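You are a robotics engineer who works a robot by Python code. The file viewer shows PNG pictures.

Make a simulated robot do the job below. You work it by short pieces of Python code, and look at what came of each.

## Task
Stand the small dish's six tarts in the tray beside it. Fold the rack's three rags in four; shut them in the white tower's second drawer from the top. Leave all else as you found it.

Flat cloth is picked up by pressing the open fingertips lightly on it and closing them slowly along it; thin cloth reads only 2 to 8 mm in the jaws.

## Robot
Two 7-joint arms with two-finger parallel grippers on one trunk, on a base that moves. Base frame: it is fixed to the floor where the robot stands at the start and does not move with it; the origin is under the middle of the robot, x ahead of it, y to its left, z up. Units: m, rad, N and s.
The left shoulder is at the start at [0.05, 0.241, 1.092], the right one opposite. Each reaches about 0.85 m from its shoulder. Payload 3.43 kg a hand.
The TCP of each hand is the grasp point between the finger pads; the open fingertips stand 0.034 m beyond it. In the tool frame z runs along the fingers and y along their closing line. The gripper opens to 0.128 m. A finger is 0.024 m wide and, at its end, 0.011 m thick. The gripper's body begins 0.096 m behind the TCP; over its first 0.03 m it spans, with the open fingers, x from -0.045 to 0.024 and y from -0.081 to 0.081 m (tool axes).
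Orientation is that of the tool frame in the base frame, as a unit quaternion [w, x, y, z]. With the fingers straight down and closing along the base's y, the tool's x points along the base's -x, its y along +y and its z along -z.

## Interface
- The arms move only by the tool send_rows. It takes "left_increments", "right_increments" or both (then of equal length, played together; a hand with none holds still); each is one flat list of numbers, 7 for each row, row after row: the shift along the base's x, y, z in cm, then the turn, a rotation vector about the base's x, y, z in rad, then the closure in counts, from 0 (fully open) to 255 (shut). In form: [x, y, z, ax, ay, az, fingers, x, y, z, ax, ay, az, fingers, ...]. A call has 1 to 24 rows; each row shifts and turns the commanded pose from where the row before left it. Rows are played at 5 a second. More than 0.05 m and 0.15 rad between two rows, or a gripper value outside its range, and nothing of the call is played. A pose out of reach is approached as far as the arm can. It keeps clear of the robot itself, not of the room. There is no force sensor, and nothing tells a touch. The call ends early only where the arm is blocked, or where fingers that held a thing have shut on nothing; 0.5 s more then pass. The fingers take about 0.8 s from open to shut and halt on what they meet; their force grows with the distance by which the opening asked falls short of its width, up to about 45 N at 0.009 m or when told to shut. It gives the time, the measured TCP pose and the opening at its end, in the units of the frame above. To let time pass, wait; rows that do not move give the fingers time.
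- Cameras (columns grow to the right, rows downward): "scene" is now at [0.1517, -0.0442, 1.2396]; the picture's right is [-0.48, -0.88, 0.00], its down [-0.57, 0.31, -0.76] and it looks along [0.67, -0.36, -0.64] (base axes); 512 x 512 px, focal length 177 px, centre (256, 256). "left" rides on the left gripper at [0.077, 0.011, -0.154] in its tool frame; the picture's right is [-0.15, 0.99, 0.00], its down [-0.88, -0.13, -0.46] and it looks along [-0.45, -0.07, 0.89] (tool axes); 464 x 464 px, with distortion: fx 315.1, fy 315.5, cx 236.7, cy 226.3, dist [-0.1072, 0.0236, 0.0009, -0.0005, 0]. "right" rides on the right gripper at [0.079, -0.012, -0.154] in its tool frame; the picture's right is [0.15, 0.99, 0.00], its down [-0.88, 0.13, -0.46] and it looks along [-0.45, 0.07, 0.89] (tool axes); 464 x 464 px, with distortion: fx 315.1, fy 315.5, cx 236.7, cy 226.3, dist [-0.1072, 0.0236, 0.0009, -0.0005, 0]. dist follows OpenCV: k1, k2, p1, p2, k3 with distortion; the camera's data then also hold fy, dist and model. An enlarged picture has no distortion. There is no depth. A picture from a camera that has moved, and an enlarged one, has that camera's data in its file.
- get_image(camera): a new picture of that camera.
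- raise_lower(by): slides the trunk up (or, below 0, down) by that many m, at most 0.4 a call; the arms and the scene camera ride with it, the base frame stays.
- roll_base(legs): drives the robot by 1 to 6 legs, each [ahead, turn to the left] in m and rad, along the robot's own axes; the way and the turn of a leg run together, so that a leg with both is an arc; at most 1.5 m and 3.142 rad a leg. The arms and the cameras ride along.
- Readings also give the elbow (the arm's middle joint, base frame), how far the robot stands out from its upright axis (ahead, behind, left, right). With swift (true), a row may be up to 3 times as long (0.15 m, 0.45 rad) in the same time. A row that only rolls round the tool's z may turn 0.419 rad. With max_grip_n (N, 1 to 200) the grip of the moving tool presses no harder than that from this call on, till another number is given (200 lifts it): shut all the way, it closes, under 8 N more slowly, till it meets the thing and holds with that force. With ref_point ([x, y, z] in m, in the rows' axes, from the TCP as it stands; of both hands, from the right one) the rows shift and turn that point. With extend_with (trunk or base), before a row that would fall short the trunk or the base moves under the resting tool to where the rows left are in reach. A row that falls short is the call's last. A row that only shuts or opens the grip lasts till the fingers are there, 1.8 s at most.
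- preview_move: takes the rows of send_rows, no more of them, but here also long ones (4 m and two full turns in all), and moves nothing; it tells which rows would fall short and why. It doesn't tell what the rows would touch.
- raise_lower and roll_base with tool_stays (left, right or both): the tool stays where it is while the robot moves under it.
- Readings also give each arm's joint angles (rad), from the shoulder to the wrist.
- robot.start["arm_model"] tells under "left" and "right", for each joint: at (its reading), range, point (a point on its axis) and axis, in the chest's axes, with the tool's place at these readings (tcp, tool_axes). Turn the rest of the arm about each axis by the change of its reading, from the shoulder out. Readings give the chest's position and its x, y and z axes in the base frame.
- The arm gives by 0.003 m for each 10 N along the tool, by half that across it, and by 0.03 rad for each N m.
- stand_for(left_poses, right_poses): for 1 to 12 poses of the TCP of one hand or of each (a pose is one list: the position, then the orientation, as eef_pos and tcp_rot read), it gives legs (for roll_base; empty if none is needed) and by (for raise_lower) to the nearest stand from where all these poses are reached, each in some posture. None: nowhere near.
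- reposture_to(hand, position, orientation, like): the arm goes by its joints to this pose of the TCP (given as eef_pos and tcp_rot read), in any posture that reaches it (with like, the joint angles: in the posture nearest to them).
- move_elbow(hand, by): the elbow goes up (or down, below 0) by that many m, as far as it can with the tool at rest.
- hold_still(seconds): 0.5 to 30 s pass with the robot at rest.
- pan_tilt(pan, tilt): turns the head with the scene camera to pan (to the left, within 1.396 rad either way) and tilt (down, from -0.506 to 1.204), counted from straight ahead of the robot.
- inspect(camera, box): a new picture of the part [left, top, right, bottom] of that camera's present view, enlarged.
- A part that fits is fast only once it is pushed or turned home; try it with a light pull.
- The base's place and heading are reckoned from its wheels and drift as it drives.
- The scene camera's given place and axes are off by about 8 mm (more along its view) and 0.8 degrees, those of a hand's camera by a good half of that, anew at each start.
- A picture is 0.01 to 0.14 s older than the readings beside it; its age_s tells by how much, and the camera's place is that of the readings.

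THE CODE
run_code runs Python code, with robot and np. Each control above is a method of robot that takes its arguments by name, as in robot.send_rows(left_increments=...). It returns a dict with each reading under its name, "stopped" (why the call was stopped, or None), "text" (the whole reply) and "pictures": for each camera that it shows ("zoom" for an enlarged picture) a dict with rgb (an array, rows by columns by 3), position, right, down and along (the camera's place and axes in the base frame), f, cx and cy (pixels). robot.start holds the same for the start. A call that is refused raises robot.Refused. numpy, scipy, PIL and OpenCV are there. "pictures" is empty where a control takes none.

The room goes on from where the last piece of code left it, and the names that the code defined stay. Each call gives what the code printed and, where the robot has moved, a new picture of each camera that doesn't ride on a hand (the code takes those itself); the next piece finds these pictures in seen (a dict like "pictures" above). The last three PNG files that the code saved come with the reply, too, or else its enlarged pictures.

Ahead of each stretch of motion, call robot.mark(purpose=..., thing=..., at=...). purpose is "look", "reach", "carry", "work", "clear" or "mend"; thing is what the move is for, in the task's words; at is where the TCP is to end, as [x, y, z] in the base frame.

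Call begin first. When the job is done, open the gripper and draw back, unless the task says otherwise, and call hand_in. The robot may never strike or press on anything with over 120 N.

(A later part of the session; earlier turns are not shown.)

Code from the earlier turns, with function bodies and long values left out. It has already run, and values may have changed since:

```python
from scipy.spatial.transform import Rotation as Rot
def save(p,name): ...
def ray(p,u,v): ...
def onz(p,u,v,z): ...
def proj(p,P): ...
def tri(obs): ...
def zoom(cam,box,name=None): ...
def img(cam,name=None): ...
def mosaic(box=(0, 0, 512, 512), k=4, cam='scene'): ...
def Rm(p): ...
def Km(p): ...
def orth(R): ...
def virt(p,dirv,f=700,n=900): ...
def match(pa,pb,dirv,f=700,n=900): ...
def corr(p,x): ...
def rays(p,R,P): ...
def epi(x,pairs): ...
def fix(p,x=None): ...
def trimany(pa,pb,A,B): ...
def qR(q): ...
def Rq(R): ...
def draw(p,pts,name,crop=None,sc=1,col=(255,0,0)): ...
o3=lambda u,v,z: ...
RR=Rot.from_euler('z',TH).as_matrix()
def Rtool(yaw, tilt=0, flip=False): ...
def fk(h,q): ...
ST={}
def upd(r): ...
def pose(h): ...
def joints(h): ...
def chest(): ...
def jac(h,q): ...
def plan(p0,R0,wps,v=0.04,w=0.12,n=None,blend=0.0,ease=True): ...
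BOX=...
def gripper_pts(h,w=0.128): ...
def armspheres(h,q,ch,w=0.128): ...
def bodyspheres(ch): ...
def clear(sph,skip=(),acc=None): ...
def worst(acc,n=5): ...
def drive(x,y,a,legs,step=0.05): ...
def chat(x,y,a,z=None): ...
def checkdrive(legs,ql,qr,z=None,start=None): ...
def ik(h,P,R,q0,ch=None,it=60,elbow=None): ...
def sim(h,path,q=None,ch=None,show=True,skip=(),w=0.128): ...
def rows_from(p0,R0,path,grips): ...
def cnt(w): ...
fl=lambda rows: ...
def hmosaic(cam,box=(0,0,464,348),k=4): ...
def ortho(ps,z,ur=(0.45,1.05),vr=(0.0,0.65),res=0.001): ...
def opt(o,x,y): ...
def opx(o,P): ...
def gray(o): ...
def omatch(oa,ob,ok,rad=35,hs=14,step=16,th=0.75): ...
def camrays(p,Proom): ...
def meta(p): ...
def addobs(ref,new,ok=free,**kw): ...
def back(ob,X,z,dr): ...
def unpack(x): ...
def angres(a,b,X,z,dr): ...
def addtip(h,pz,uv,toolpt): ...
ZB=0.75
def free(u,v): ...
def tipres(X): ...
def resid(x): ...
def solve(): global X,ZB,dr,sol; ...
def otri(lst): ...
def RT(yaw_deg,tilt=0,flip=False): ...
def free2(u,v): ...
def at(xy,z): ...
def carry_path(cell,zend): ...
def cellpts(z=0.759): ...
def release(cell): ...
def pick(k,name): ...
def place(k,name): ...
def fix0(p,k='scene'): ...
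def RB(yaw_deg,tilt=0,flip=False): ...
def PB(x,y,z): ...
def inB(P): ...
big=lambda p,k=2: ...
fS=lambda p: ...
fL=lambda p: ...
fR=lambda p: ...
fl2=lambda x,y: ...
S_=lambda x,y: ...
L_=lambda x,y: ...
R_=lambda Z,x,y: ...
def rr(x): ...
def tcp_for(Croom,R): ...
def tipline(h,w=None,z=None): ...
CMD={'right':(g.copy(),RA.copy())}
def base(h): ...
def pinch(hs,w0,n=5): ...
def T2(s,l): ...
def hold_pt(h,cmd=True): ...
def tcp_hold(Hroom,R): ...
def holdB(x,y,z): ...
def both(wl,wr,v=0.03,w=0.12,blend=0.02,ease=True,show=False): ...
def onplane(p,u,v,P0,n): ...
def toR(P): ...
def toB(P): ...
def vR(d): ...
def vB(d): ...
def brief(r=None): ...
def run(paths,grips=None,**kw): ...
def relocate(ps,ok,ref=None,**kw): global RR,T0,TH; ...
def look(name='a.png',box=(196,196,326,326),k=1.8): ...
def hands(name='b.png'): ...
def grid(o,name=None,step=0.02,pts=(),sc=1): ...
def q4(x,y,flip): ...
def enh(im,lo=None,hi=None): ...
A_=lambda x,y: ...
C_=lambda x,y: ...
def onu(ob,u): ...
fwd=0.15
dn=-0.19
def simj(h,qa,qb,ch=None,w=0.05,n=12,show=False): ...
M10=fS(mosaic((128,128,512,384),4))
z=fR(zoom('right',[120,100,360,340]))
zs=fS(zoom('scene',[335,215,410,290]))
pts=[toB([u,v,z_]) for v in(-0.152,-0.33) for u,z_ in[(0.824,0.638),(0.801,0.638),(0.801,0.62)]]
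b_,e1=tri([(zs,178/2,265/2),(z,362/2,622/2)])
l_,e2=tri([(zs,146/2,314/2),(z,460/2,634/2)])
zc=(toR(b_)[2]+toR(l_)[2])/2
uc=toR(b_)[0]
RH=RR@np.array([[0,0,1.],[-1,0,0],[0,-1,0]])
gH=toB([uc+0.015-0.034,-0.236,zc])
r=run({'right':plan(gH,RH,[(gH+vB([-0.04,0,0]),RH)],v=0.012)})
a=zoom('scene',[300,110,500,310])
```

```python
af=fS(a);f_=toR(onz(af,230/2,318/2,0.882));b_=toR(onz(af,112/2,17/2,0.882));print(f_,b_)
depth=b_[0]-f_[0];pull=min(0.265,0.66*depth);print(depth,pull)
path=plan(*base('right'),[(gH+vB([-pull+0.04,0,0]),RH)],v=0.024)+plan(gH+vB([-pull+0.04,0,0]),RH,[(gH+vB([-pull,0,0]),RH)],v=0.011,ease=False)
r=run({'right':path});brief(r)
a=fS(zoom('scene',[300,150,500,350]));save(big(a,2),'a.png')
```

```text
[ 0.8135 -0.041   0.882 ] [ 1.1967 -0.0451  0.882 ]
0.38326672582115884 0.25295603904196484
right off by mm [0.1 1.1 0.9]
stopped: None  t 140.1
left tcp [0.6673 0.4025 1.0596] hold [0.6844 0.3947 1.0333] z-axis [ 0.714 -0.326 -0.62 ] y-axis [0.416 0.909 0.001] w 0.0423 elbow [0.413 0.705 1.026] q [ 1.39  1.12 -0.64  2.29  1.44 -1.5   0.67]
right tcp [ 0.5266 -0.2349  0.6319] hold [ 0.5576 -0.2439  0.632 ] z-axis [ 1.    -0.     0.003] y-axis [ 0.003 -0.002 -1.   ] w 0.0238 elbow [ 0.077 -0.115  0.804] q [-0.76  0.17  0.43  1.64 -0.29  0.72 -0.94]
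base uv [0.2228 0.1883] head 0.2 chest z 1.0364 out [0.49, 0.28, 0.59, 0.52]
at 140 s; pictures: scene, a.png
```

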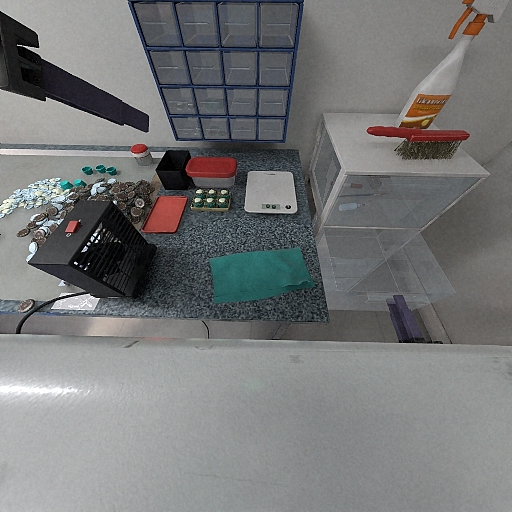

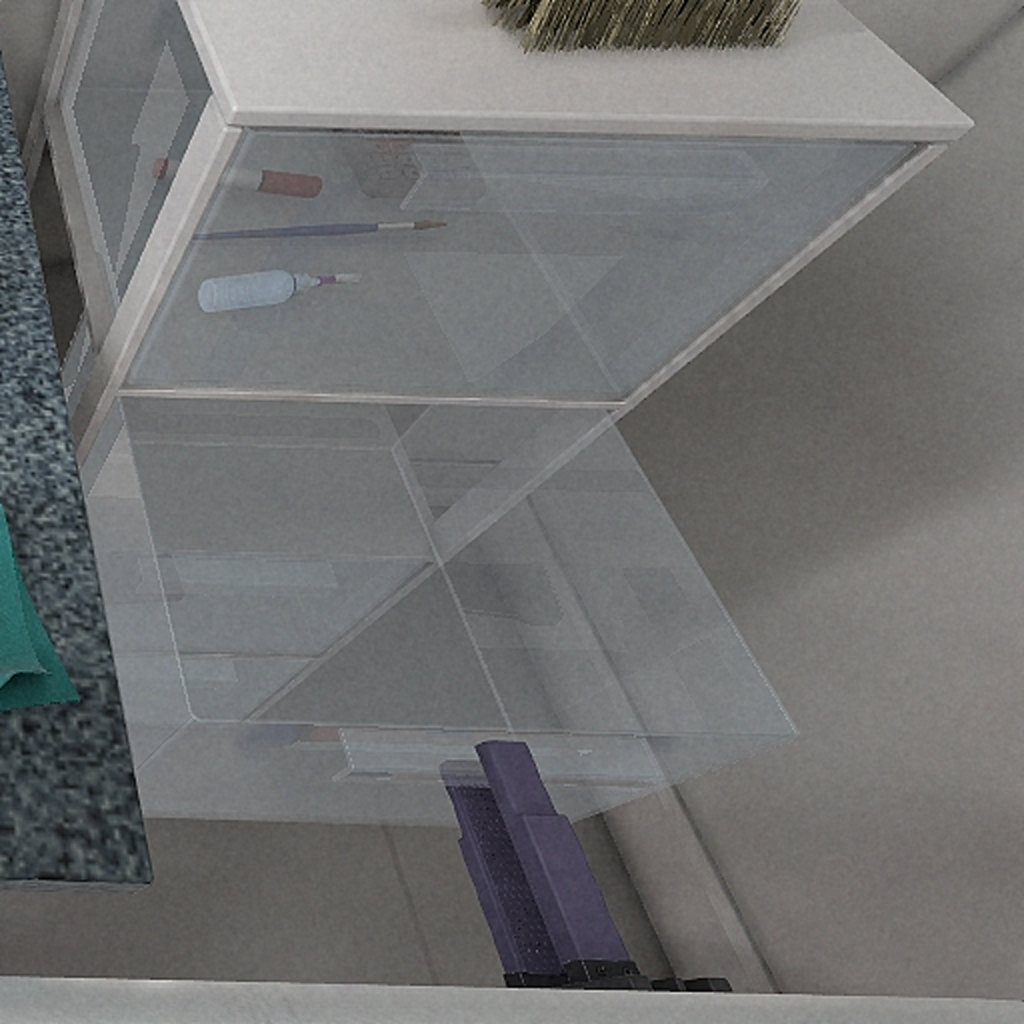

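```python
print('top',[toR(onz(a,x/2,y/2,0.652)).round(3) for x,y in[(193,718),(800,735),(120,400),(610,412)]])
print('floor',[toR(onz(a,x/2,y/2,0.447)).round(3) for x,y in[(440,565),(511,733),(392,443),(548,830),(150,818)]])
o=ortho(M10,ZB+0.004,(0.45,0.70),(0.02,0.34),0.0004);grid(o,'a.png')
def setdrawer(pull):
    f=0.822-pull
    BOX.update({'dfront':([f,-0.42,0.44],[f+0.005,-0.06,0.655]),'dhandle':([f-0.025,-0.333,0.618],[f,-0.15,0.643]),'dleft':([f,-0.066,0.44],[0.823,-0.06,0.655]),'dright':([f,-0.42,0.44],[0.823,-0.414,0.655]),'dfloor':([f,-0.42,0.44],[0.823,-0.06,0.448]),
      'tower':([0.823,-0.437,0.655],[1.25,-0.047,0.885]),'towerlow':([0.823,-0.437,0],[1.25,-0.047,0.44]),'tophandle':([0.797,-0.333,0.835],[0.823,-0.15,0.862])})
setdrawer(pull)
RP=RT(9,0);CP=np.array([0.568,0.18,ZB+0.005])
p,R=base('right');R2=Rot.from_rotvec(vB([0,0.25,0])).as_matrix()@RH
path=plan(p,R,[(p+vB([-0.035,0,0.004]),RH),(p+vB([-0.035,0.0,0.10]),RH)],v=0.03,blend=0.01)
q=sim('right',path,w=0.045)
hovP=tcp_for(CP,RP)+[0,0,0.06]
for el in ([0.33,-0.22,0.95],[0.33,-0.25,1.02]):
    qP,e,pts=ik('right',hovP,RP,np.array([0.7,0.5,-0.7,1.7,1.1,-1.5,0.3]),elbow=toB(el));print(qP,e,toR(pts[3]))
    simj('right',q,qP,show=True)
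```

```text
top [array([ 0.57 , -0.058,  0.652]), array([ 0.569, -0.414,  0.652]), array([ 0.819, -0.059,  0.652]), array([ 0.818, -0.418,  0.652])]
floor [array([ 0.81 , -0.417,  0.447]), array([ 0.648, -0.417,  0.447]), array([ 0.953, -0.421,  0.447]), array([ 0.569, -0.413,  0.447]), array([ 0.569, -0.104,  0.447])]
0 tcp [ 0.514 -0.236  0.632] elb [ 0.069 -0.112  0.81 ] wr [ 0.278 -0.236  0.632] [-0.79  0.16  0.44  1.65 -0.28  0.74 -0.94] 0.0
1 tcp [ 0.492 -0.236  0.642] elb [ 0.054 -0.108  0.824] wr [ 0.256 -0.236  0.642] [-0.86  0.14  0.46  1.69 -0.27  0.77 -0.93] 0.0
2 tcp [ 0.492 -0.236  0.667] elb [ 0.042 -0.109  0.837] wr [ 0.256 -0.236  0.667] [-0.92  0.15  0.48  1.79 -0.26  0.72 -0.9 ] 0.0
3 tcp [ 0.492 -0.236  0.693] elb [ 0.032 -0.111  0.85 ] wr [ 0.256 -0.236  0.693] [-0.97  0.15  0.5   1.89 -0.25  0.67 -0.87] 0.0
4 tcp [ 0.492 -0.236  0.718] elb [ 0.023 -0.113  0.863] wr [ 0.256 -0.236  0.718] [-1.02  0.16  0.53  1.98 -0.24  0.62 -0.84] 0.0
5 tcp [ 0.492 -0.236  0.731] elb [ 0.018 -0.115  0.87 ] wr [ 0.256 -0.236  0.731] [-1.05  0.16  0.54  2.03 -0.23  0.6  -0.83] 0.0
right err 0.0 q [-1.05  0.16  0.54  2.03 -0.23  0.6  -0.83] elb [ 0.018 -0.115  0.87 ] [('dhandle', 'r.finger', 0.008), ('dfront', 'r.finger', 0.021), ('post', 'r.cam', 0.088), ('shelflow', 'r.cam', 0.089), ('dhandle', 'r.body', 0.126)]
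[ 1.3052  0.2055 -1.1617  1.9383  1.4397 -1.9871  1.5007] 3.425197171795037e-13 [ 0.5721 -0.0961  0.9635]
0.0 [ 0.492 -0.236  0.731] [ 0.018 -0.115  0.87 ]
0.09 [ 0.564 -0.221  0.718] [ 0.06  -0.113  0.819]
0.18 [ 0.638 -0.178  0.711] [ 0.112 -0.111  0.777]
0.27 [ 0.707 -0.106  0.72 ] [ 0.171 -0.109  0.749]
0.36 [ 0.757 -0.012  0.748] [ 0.234 -0.106  0.733]
0.45 [0.777 0.091 0.788] [ 0.299 -0.104  0.731]
0.55 [0.761 0.187 0.828] [ 0.363 -0.102  0.743]
0.64 [0.716 0.258 0.854] [ 0.422 -0.1    0.768]
0.73 [0.659 0.294 0.86 ] [ 0.474 -0.099  0.804]
0.82 [0.608 0.289 0.851] [ 0.518 -0.097  0.85 ]
0.91 [0.577 0.248 0.84 ] [ 0.551 -0.097  0.904]
1.0 [0.568 0.18  0.846] [ 0.572 -0.096  0.964]
right joint path [('bench', 'r.cam', -0.013), ('scale', 'r.finger', -0.011), ('bench', 'r.finger', -0.006), ('dhandle', 'r.cam', -0.002), ('bench', 'r.body', 0.003)]
[ 1.6137  0.2853 -1.4621  1.9383  1.6529 -1.6682  1.5088] 3.205796399271532e-16 [ 0.5764 -0.119   1.0517]
0.0 [ 0.492 -0.236  0.731] [ 0.018 -0.115  0.87 ]
0.09 [ 0.574 -0.208  0.729] [ 0.067 -0.115  0.813]
0.18 [ 0.658 -0.151  0.74 ] [ 0.127 -0.114  0.769]
0.27 [ 0.73  -0.067  0.771] [ 0.196 -0.114  0.742]
0.36 [0.774 0.038 0.82 ] [ 0.269 -0.113  0.732]
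0.45 [0.779 0.148 0.873] [ 0.341 -0.112  0.739]
0.55 [0.745 0.246 0.912] [ 0.409 -0.112  0.763]
0.64 [0.687 0.314 0.924] [ 0.469 -0.112  0.802]
0.73 [0.626 0.34  0.907] [ 0.517 -0.113  0.854]
0.82 [0.583 0.321 0.874] [ 0.552 -0.114  0.915]
0.91 [0.566 0.263 0.847] [ 0.572 -0.116  0.982]
1.0 [0.568 0.18  0.846] [ 0.576 -0.119  1.052]
right joint path [('bench', 'r.cam', 0.002), ('dfront', 'r.body', 0.015), ('dfront', 'r.cam', 0.017), ('dleft', 'r.cam', 0.02), ('bench', 'r.body', 0.022)]
at 140 s; pictures: a.png
```

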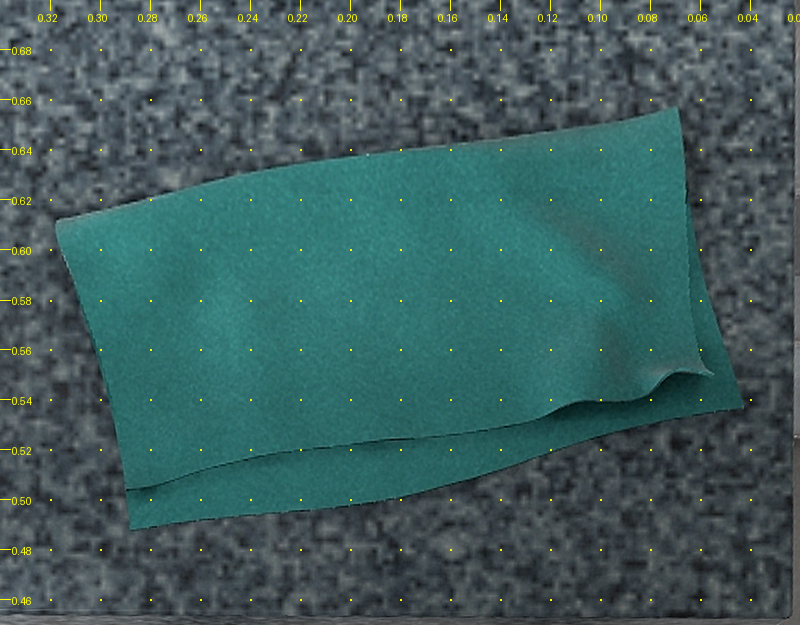

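```python
path0=plan(p,R,[(p+vB([-0.032,0,0.002]),RH),(p+vB([-0.028,0.0,0.11]),RH),(p+vB([0.03,0.0,0.19]),RH)],v=0.04,blend=0.012)
q=sim('right',path0,w=0.045,show=False)
mid=toB([0.60,-0.03,0.88]);Rm_=RT(25,0.55)
for el in ([0.30,-0.25,0.85],[0.3,-0.33,0.93]):
    qM,e,pts=ik('right',mid,Rm_,np.array([0.4,0.6,-0.4,2.0,0.8,-1.5,0.3]),elbow=toB(el),it=120);print(qM,e,toR(pts[3]))
    simj('right',q,qM,show=True)
    q2=sim('right',plan(mid,Rm_,[(hovP,RT(9,0))]),qM,show=False)
# drawer poses
for v_,roll in [(-0.11,0),(-0.23,0.5),(-0.37,0),(-0.25,-0.5)]:
    for u_ in(0.66,0.745):
        Rd=Rot.from_rotvec(vB([1,0,0])*roll).as_matrix()@RT(0,0);z_=0.57 if roll==0 else 0.465
        qq,e,pts=ik('right',toB([u_,v_,z_])-Rd[:,2]*0.034,Rd,np.array([0.5,0.5,-0.5,1.0,0.7,-1.0,0.3]));print(u_,v_,roll,qq.round(2),round(e,4),toR(pts[3]).round(2),worst(clear(armspheres('right',qq,chest(),0.005)),3))
```

```text
right err 0.0 q [-1.05  0.35  0.62  2.3  -0.19  0.23 -0.69] elb [ 0.033 -0.171  0.879] [('dhandle', 'r.finger', 0.009), ('dfront', 'r.finger', 0.028), ('post', 'r.cam', 0.088), ('shelflow', 'r.cam', 0.089), ('dhandle', 'r.body', 0.125)]
[ 0.6318  0.9216 -0.258   2.4933  1.2283 -1.8394  0.6157] 0.012204146470602438 [ 0.4035 -0.2959  0.8935]
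0.0 [ 0.557 -0.236  0.821] [ 0.033 -0.171  0.879]
0.09 [ 0.598 -0.232  0.832] [ 0.065 -0.184  0.847]
0.18 [ 0.637 -0.217  0.841] [ 0.101 -0.197  0.822]
0.27 [ 0.67  -0.192  0.85 ] [ 0.14  -0.21   0.804]
0.36 [ 0.696 -0.158  0.86 ] [ 0.181 -0.222  0.793]
0.45 [ 0.712 -0.119  0.869] [ 0.222 -0.234  0.789]
0.55 [ 0.716 -0.079  0.877] [ 0.262 -0.245  0.793]
0.64 [ 0.708 -0.045  0.883] [ 0.299 -0.256  0.803]
0.73 [ 0.691 -0.019  0.885] [ 0.333 -0.267  0.82 ]
0.82 [ 0.666 -0.008  0.884] [ 0.362 -0.277  0.841]
0.91 [ 0.637 -0.012  0.881] [ 0.386 -0.287  0.866]
1.0 [ 0.607 -0.031  0.881] [ 0.404 -0.296  0.894]
right joint path [('tophandle', 'r.finger', 0.047), ('tower', 'r.finger', 0.062), ('post', 'r.fore', 0.078), ('post', 'r.upper', 0.078), ('spray', 'r.finger', 0.079)]
right err 0.008 q [ 1.31  0.21 -1.17  1.94  1.45 -1.98  1.5 ] elb [ 0.572 -0.097  0.966] [('post', 'r.fore', 0.05), ('post', 'r.upper', 0.05), ('bench', 'r.finger', 0.066), ('leg', 'r.finger', 0.096), ('shelf', 'r.fore', 0.102)]
[ 1.083   1.2727 -0.822   2.4933  1.3577 -1.4438  0.7279] 0.012168226132430914 [ 0.3743 -0.3442  0.9994]
0.0 [ 0.557 -0.236  0.821] [ 0.033 -0.171  0.879]
0.09 [ 0.611 -0.205  0.843] [ 0.076 -0.192  0.841]
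0.18 [ 0.657 -0.165  0.867] [ 0.126 -0.213  0.815]
0.27 [ 0.692 -0.117  0.892] [ 0.178 -0.232  0.802]
0.36 [ 0.713 -0.065  0.913] [ 0.229 -0.251  0.801]
0.45 [ 0.719 -0.016  0.928] [ 0.277 -0.268  0.812]
0.55 [0.713 0.023 0.932] [ 0.318 -0.284  0.834]
0.64 [0.699 0.048 0.928] [ 0.35  -0.299  0.863]
0.73 [0.681 0.053 0.916] [ 0.372 -0.312  0.897]
0.82 [0.659 0.039 0.901] [ 0.383 -0.324  0.933]
0.91 [0.635 0.01  0.889] [ 0.384 -0.335  0.968]
1.0 [ 0.607 -0.031  0.881] [ 0.374 -0.344  0.999]
right joint path [('post', 'r.fore', 0.024), ('post', 'r.upper', 0.024), ('tower', 'r.finger', 0.072), ('shelf', 'r.fore', 0.076), ('shelf', 'r.upper', 0.076)]
right err 0.008 q [ 1.57  0.28 -1.42  1.94  1.62 -1.72  1.51] elb [ 0.577 -0.117  1.038] [('post', 'r.fore', 0.037), ('post', 'r.upper', 0.037), ('shelf', 'r.fore', 0.06), ('shelf', 'r.upper', 0.06), ('bench', 'r.finger', 0.066)]
0.66 -0.11 0 [ 0.42  0.69 -0.55  1.68  0.79 -1.69  0.5 ] 0.0 [ 0.39 -0.24  0.82] [('dleft', 'r.finger', 0.021), ('dleft', 'r.body', 0.045), ('bench', 'r.body', 0.054)]
0.745 -0.11 0 [ 0.67  0.52 -0.61  1.27  0.75 -1.65  0.34] 0.0 [ 0.46 -0.2   0.83] [('tophandle', 'r.wrist', 0.014), ('tophandle', 'r.fore', 0.021), ('dleft', 'r.finger', 0.021)]
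0.66 -0.23 0.5 [ 0.55  0.67 -0.38  0.58  1.32 -1.39 -0.55] 0.0 [ 0.42 -0.24  0.84] [('dhandle', 'r.cam', -0.003), ('dfront', 'r.cam', 0.009), ('dfloor', 'r.finger', 0.011)]
0.745 -0.23 0.5 [ 0.93  0.49 -0.43  0.05  1.14 -1.38 -0.72] 0.0661 [ 0.51 -0.19  0.89] [('dfloor', 'r.finger', 0.032), ('dfront', 'r.cam', 0.041), ('dhandle', 'r.cam', 0.046)]
0.66 -0.37 0 [ 0.45  0.98 -0.4   1.12  1.05 -1.46 -0.16] 0.0 [ 0.37 -0.31  0.88] [('dright', 'r.finger', 0.022), ('dright', 'r.body', 0.045), ('post', 'r.fore', 0.061)]
0.745 -0.37 0 [ 0.93  0.7  -0.56  0.49  0.87 -1.39 -0.39] 0.0 [ 0.48 -0.24  0.91] [('tophandle', 'r.wrist', 0.012), ('tophandle', 'r.fore', 0.019), ('dright', 'r.finger', 0.022)]
0.66 -0.25 -0.5 [ 0.42  0.61 -0.77  1.26  0.31 -1.49  0.49] 0.0 [ 0.39 -0.22  0.8 ] [('dhandle', 'r.cam', -0.009), ('dfront', 'r.cam', 0.009), ('dfloor', 'r.finger', 0.011)]
0.745 -0.25 -0.5 [ 0.7   0.4  -0.81  0.75  0.3  -1.34  0.34] 0.0 [ 0.47 -0.16  0.82] [('dfloor', 'r.finger', 0.011), ('dleft', 'r.wrist', 0.019), ('tower', 'r.wrist', 0.026)]
at 140 s; pictures: none, as the robot has not moved
```

```python
RP=RT(11,0);CP=np.array([0.5745,0.183,ZB+0.0055]);hovP=tcp_for(CP,RP)+[0,0,0.075]
path0=plan(p,R,[(p+vB([-0.030,0,0.002]),RH),(p+vB([-0.026,0.0,0.11]),RH),(p+vB([0.04,0.0,0.21]),RH)],v=0.04,blend=0.012)
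q=sim('right',path0,w=0.045,show=False)
qP,e,pts=ik('right',hovP,RP,np.array([1.5,0.3,-1.4,1.9,1.6,-1.7,1.5]),elbow=toB([0.57,-0.12,1.05]));print(qP,e)
simj('right',q,qP,show=True)
```

```text
right err 0.0 q [-1.06  0.4   0.65  2.34 -0.17  0.16 -0.65] elb [ 0.037 -0.186  0.884] [('dhandle', 'r.finger', 0.008), ('dfront', 'r.finger', 0.027), ('post', 'r.cam', 0.088), ('shelflow', 'r.cam', 0.089), ('dhandle', 'r.body', 0.126)]
[ 1.6097  0.2687 -1.4098  1.9002  1.6625 -1.7201  1.4561] 2.4149317018401776e-16
0.0 [ 0.567 -0.236  0.841] [ 0.037 -0.186  0.884]
0.09 [ 0.615 -0.219  0.825] [ 0.08  -0.179  0.828]
0.18 [ 0.67  -0.17   0.814] [ 0.135 -0.172  0.785]
0.27 [ 0.722 -0.092  0.82 ] [ 0.2   -0.165  0.756]
0.36 [0.754 0.007 0.843] [ 0.269 -0.158  0.744]
0.45 [0.757 0.112 0.876] [ 0.339 -0.15   0.749]
0.55 [0.728 0.205 0.902] [ 0.405 -0.143  0.77 ]
0.64 [0.679 0.271 0.912] [ 0.465 -0.136  0.807]
0.73 [0.627 0.301 0.9  ] [ 0.514 -0.13   0.856]
0.82 [0.589 0.291 0.878] [ 0.551 -0.124  0.916]
0.91 [0.572 0.249 0.859] [ 0.572 -0.119  0.982]
1.0 [0.574 0.183 0.862] [ 0.577 -0.114  1.052]
right joint path [('tower', 'r.finger', 0.039), ('bench', 'r.cam', 0.043), ('tophandle', 'r.finger', 0.047), ('bench', 'r.finger', 0.068), ('bench', 'r.body', 0.069)]
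at 140 s; pictures: none, as the robot has not moved
```

```python
mid=toB([0.615,0.03,0.88]);Rm_=RT(25,0.45)
qM,e,pts=ik('right',mid,Rm_,np.array([0.7,0.7,-0.4,2.3,1.2,-1.8,0.6]),elbow=toB([0.44,-0.26,0.92]),it=120);print(qM,e,toR(pts[3]))
simj('right',q,qM);sim('right',plan(mid,Rm_,[(hovP-[0,0,0.03],RP)]),qM,show=False)
robot.mark(purpose='clear',thing="the white tower's second drawer",at=list(path0[-1][0]))
r=run({'right':[base('right')]},{'right':cnt(0.045)},max_grip_n=200)
r=run({'right':path0});brief(r)
simj('right',joints('right'),qM,show=True)
```

```text
[ 1.0011  0.7743 -0.6986  2.402   1.2109 -1.8917  0.8525] 2.1580533371141331e-16 [ 0.4771 -0.2591  0.9251]
right joint path [('tophandle', 'r.finger', 0.046), ('tower', 'r.finger', 0.051), ('spray', 'r.finger', 0.073), ('post', 'r.cam', 0.09), ('bench', 'r.finger', 0.094)]
right err 0.0 q [ 1.26  0.2  -1.17  1.92  1.38 -1.98  1.43] elb [ 0.569 -0.094  0.951] [('bench', 'r.finger', 0.052), ('leg', 'r.finger', 0.085), ('scale', 'r.finger', 0.155), ('tower', 'r.finger', 0.163), ('post', 'r.fore', 0.172)]
right off by mm [-1.2 -1.5 -0.6]
stopped: None  t 142.9
left tcp [0.6674 0.4021 1.0598] hold [0.6844 0.3943 1.0335] z-axis [ 0.714 -0.326 -0.62 ] y-axis [0.416 0.909 0.001] w 0.0423 elbow [0.413 0.705 1.026] q [ 1.39  1.12 -0.64  2.29  1.44 -1.5   0.67]
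right tcp [ 0.5662 -0.2367  0.8413] hold [ 0.5972 -0.2458  0.8413] z-axis [ 1.    -0.003 -0.002] y-axis [-0.002 -0.002 -1.   ] w 0.0449 elbow [ 0.036 -0.185  0.884] q [-1.06  0.39  0.65  2.35 -0.19  0.15 -0.64]
base uv [0.2228 0.1883] head 0.2 chest z 1.0364 out [0.49, 0.28, 0.59, 0.53]
0.0 [ 0.566 -0.237  0.841] [ 0.037 -0.185  0.884]
0.09 [ 0.609 -0.225  0.845] [ 0.073 -0.192  0.844]
0.18 [ 0.65  -0.199  0.849] [ 0.116 -0.2    0.812]
0.27 [ 0.686 -0.16   0.855] [ 0.163 -0.207  0.79 ]
0.36 [ 0.713 -0.109  0.864] [ 0.213 -0.214  0.777]
0.45 [ 0.727 -0.054  0.875] [ 0.263 -0.22   0.775]
0.55 [ 0.726 -0.002  0.884] [ 0.311 -0.227  0.782]
0.64 [0.713 0.041 0.889] [ 0.356 -0.233  0.797]
0.73 [0.691 0.068 0.888] [ 0.397 -0.24   0.821]
0.82 [0.664 0.075 0.884] [ 0.431 -0.246  0.851]
0.91 [0.638 0.062 0.879] [ 0.458 -0.253  0.886]
1.0 [0.615 0.03  0.88 ] [ 0.477 -0.259  0.925]
right joint path [('tophandle', 'r.finger', 0.046), ('tower', 'r.finger', 0.051), ('spray', 'r.finger', 0.072), ('post', 'r.cam', 0.09), ('bench', 'r.finger', 0.094)]
at 143 s; pictures: scene
```

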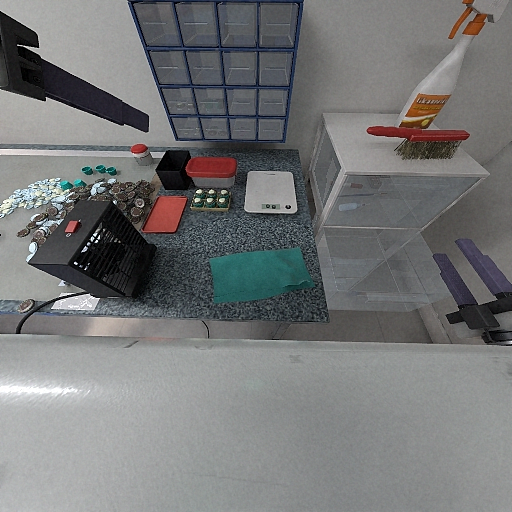

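```python
gP=tcp_for(CP,RP)-[0,0,0.0015]
robot.mark(purpose='reach',thing='teal rag (middle line)',at=list(gP))
r=upd(robot.reposture_to(hand='right',position=list(mid),orientation=Rq(Rm_),like=list(qM)));CMD.pop('right',None);brief(r)
path=plan(*base('right'),[(gP+[0,0,0.055],RP),(gP+[0,0,0.014],RP)],v=0.035,blend=0.015)
sim('right',path,show=False,w=0.045)
r=run({'right':path});brief(r)
a=look(box=(190,200,340,350));l,r_=hands()
```

```text
stopped: None  t 147.6
left tcp [0.6674 0.4021 1.0598] hold [0.6844 0.3943 1.0335] z-axis [ 0.714 -0.326 -0.62 ] y-axis [0.416 0.909 0.001] w 0.0423 elbow [0.413 0.705 1.026] q [ 1.39  1.12 -0.64  2.29  1.44 -1.5   0.67]
right tcp [0.6151 0.0299 0.8801] hold [0.6199 0.0322 0.8483] z-axis [ 0.392  0.185 -0.901] y-axis [-0.42   0.907  0.003] w 0.0449 elbow [ 0.473 -0.275  0.952] q [ 1.1   0.85 -0.82  2.4   1.26 -1.79  0.89]
base uv [0.2228 0.1883] head 0.2 chest z 1.0364 out [0.49, 0.28, 0.59, 0.54]
right err 0.0 q [ 1.22  0.22 -1.23  1.92  1.32 -1.93  1.41] elb [ 0.563 -0.101  0.936] [('bench', 'r.finger', 0.019), ('leg', 'r.finger', 0.074), ('bench', 'r.body', 0.149), ('bench', 'r.wrist', 0.158), ('post', 'r.fore', 0.159)]
stopped: None  t 149.4
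left tcp [0.6674 0.4021 1.0598] hold [0.6844 0.3943 1.0335] z-axis [ 0.714 -0.326 -0.62 ] y-axis [0.416 0.909 0.001] w 0.0423 elbow [0.413 0.705 1.027] q [ 1.4   1.13 -0.65  2.29  1.44 -1.5   0.67]
right tcp [0.5748 0.1832 0.799 ] hold [0.566  0.1814 0.768 ] z-axis [ 0.002 -0.001 -1.   ] y-axis [-0.197  0.98  -0.002] w 0.0449 elbow [ 0.575 -0.115  0.998] q [ 1.43  0.27 -1.44  1.92  1.48 -1.7   1.44]
base uv [0.2228 0.1883] head 0.2 chest z 1.037 out [0.49, 0.28, 0.59, 0.36]
at 149 s; pictures: scene, a.png, b.png
```

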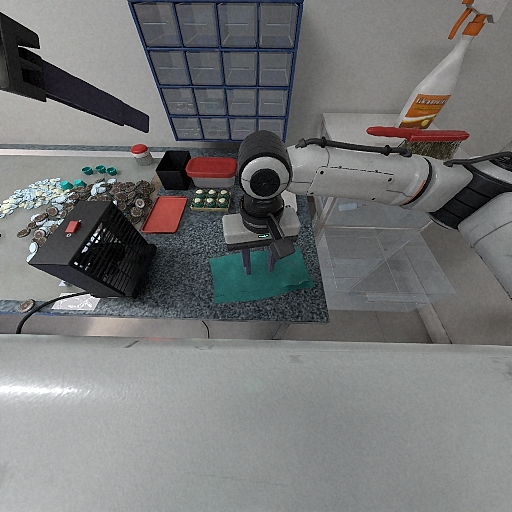

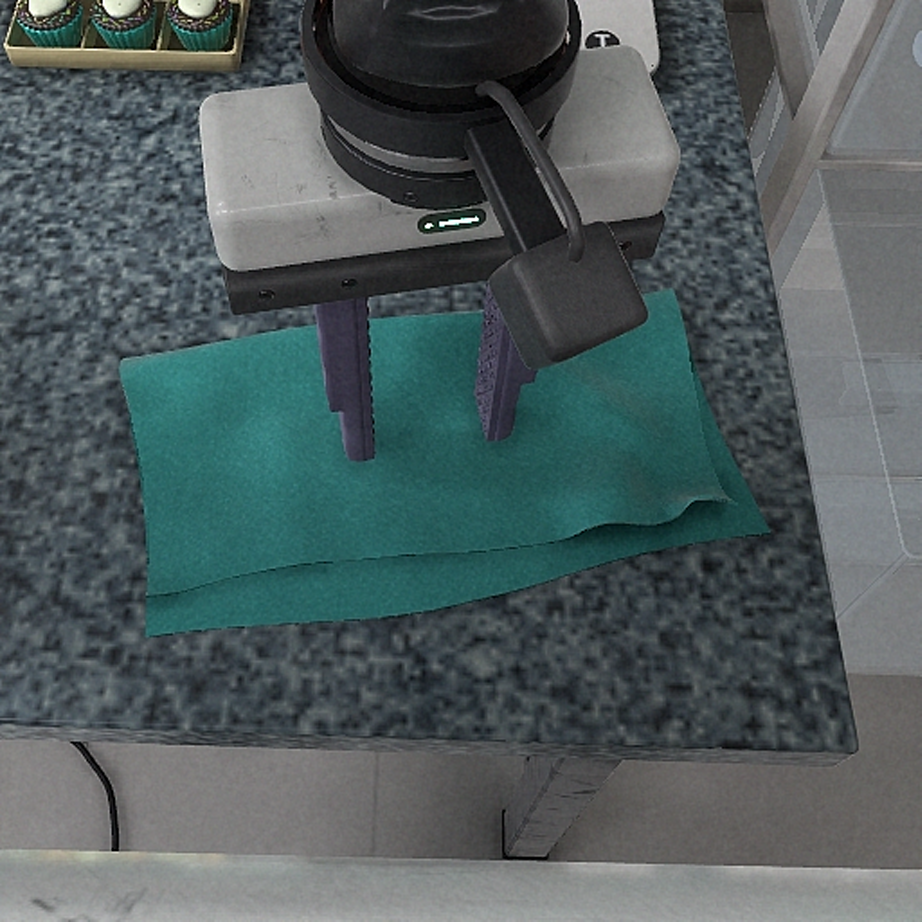

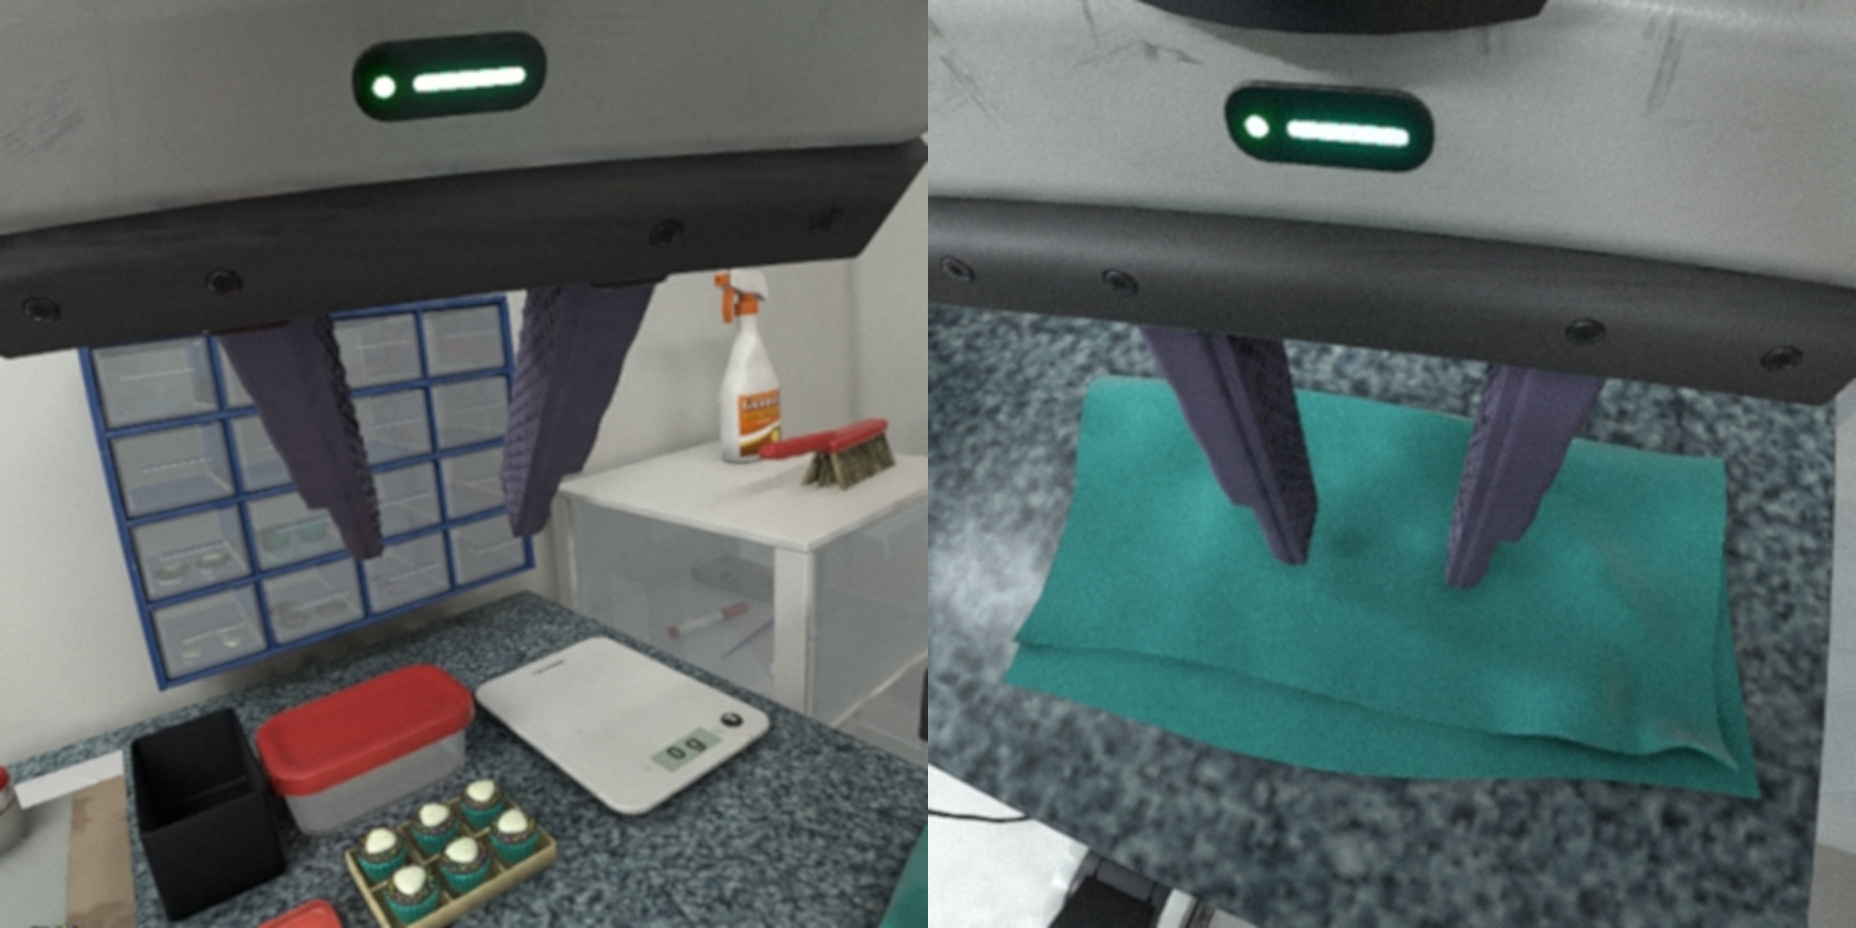

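```python
r=run({'right':[(gP+[0,0,0.006],RP),(gP+[0,0,0.002],RP),(gP,RP)]})
d=pose('right')[0][2]-gP[2];print('give',d)
if d<0.0008:
    gP=gP-[0,0,0.0015];r=run({'right':[(gP,RP)]});print('give',pose('right')[0][2]-gP[2])
robot.mark(purpose='work',thing='teal rag (second fold)',at=list(gP))
r=pinch(['right'],0.045,n=6);print('w',ST['right_width'])
a=look(box=(190,200,340,350));z=zoom('right',[60,20,420,380]);save(big(z)[::-1,::-1],'b.png')
```

```text
give -0.00011481408077662625
give 0.0009851859192233636
w 0.002
at 153 s; pictures: scene, a.png, b.png
```

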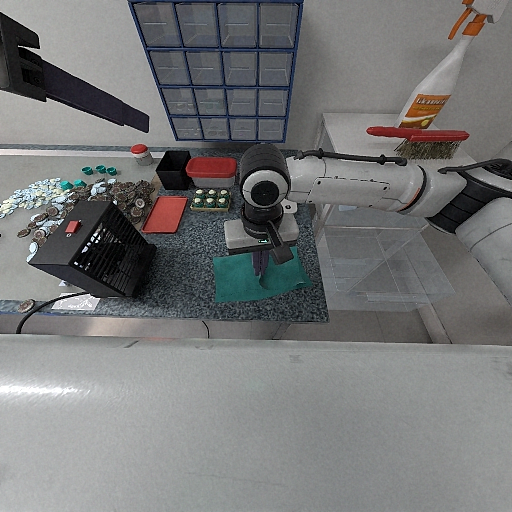

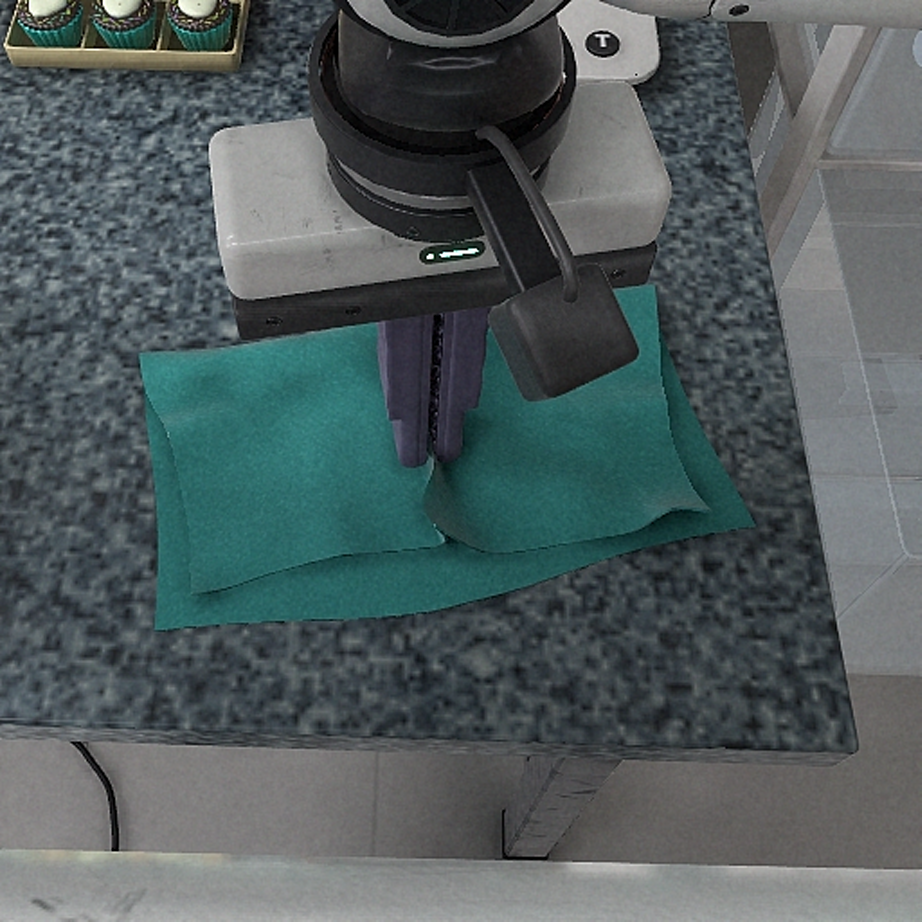

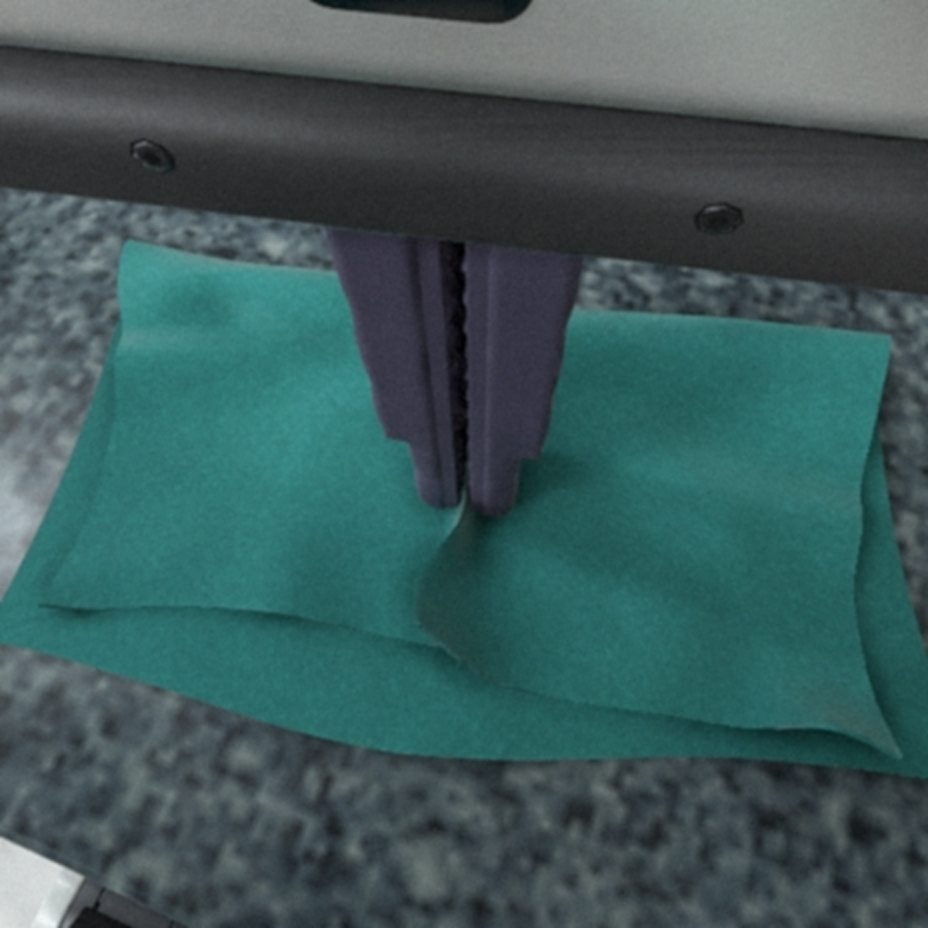

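```python
robot.mark(purpose='mend',thing='teal rag (spread the one-layer pleat)',at=list(gP+[0,0,0.02]))
ws=[0.013,0.021,0.029,0.037,0.045]
r=run({'right':[base('right')]*5},{'right':[cnt(w) for w in ws]})
r=run({'right':[(gP+[0,0,0.006],RP),(gP+[0,0,0.02],RP)]})
a=look(box=(190,200,340,350));z=fR(zoom('right',[40,0,440,400]));save(big(z)[::-1,::-1],'b.png')
grid(ortho([a,],ZB+0.003,(0.45,0.70),(0.02,0.34),0.0004),'c.png')
```

```text
at 156 s; pictures: scene, a.png, b.png, c.png
```

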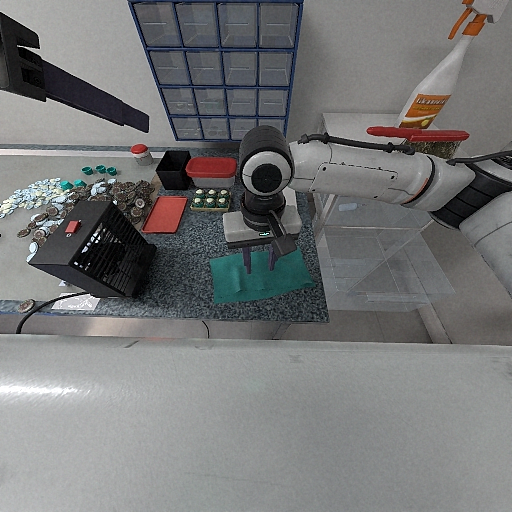

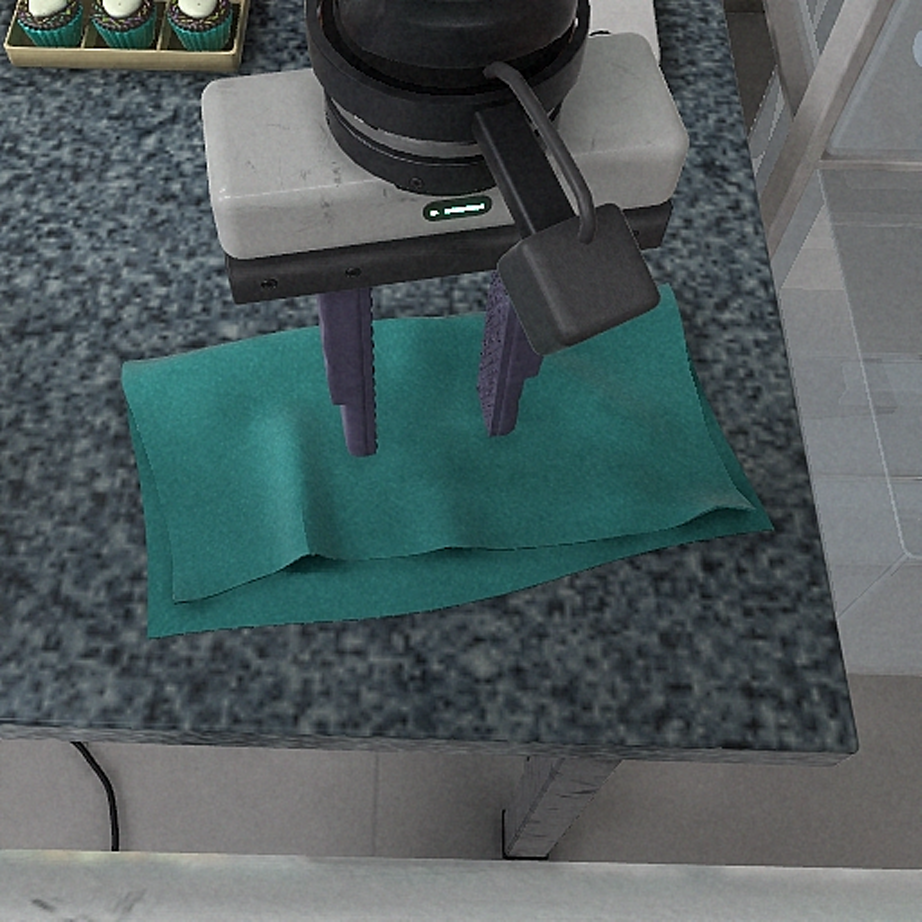

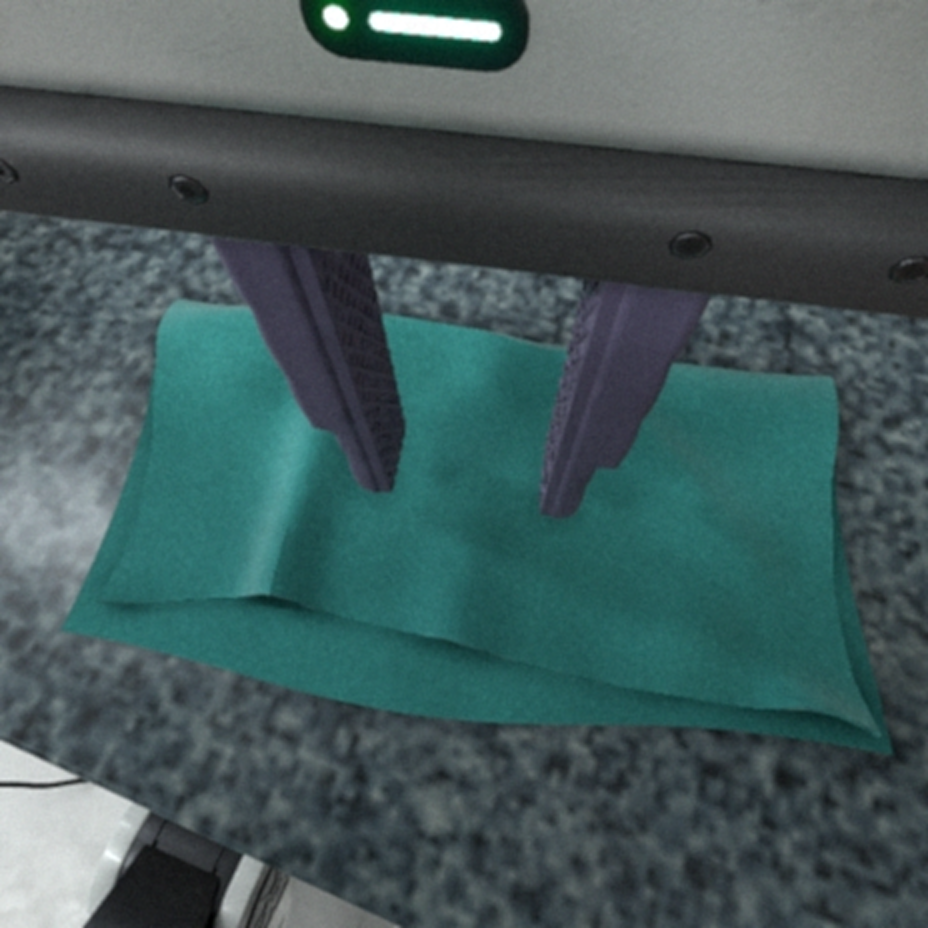

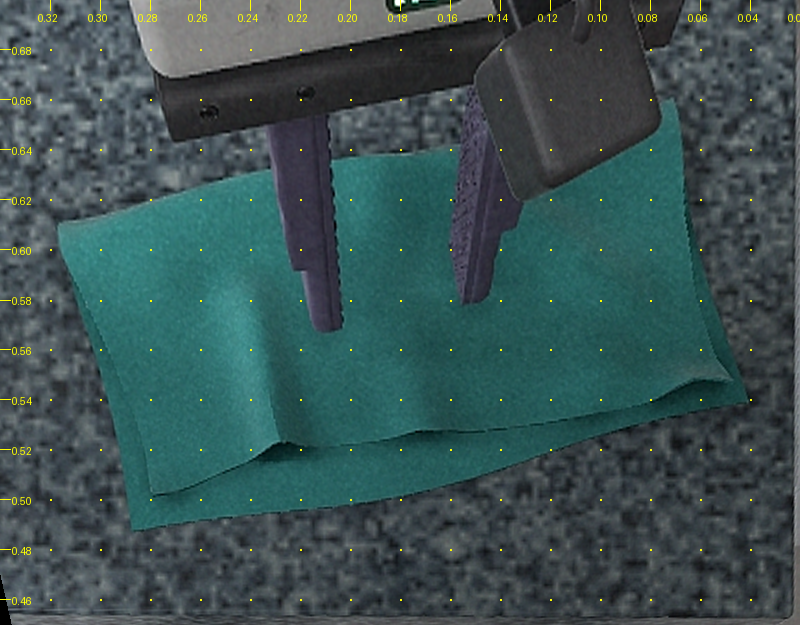

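```python
RP=RT(10,0);CE=np.array([0.631,0.1915,ZB+0.0035]);gE=tcp_for(CE,RP)-[0,0,0.0011]
path=plan(*base('right'),[(gE+[0,0,0.018],RP),(gE+[0,0,0.008],RP)],v=0.025,blend=0.006)+[(gE+[0,0,0.003],RP),(gE,RP)]
robot.mark(purpose='reach',thing='teal rag (folded edge)',at=list(gE))
r=run({'right':path},{'right':cnt(0.07)});print('give',pose('right')[0][2]-gE[2])
z0=zoom('right',[40,0,440,400])
robot.mark(purpose='work',thing='teal rag (second fold)',at=list(gE))
r=pinch(['right'],0.07,n=8);print('w',ST['right_width'])
a=look(box=(190,200,340,350));z=zoom('right',[40,0,440,400]);save(np.hstack([big(z0)[::-1,::-1],big(z)[::-1,::-1]]),'b.png')
```

```text
give 0.0011851859192234526
w 0.0049
at 166 s; pictures: scene, a.png, b.png
```

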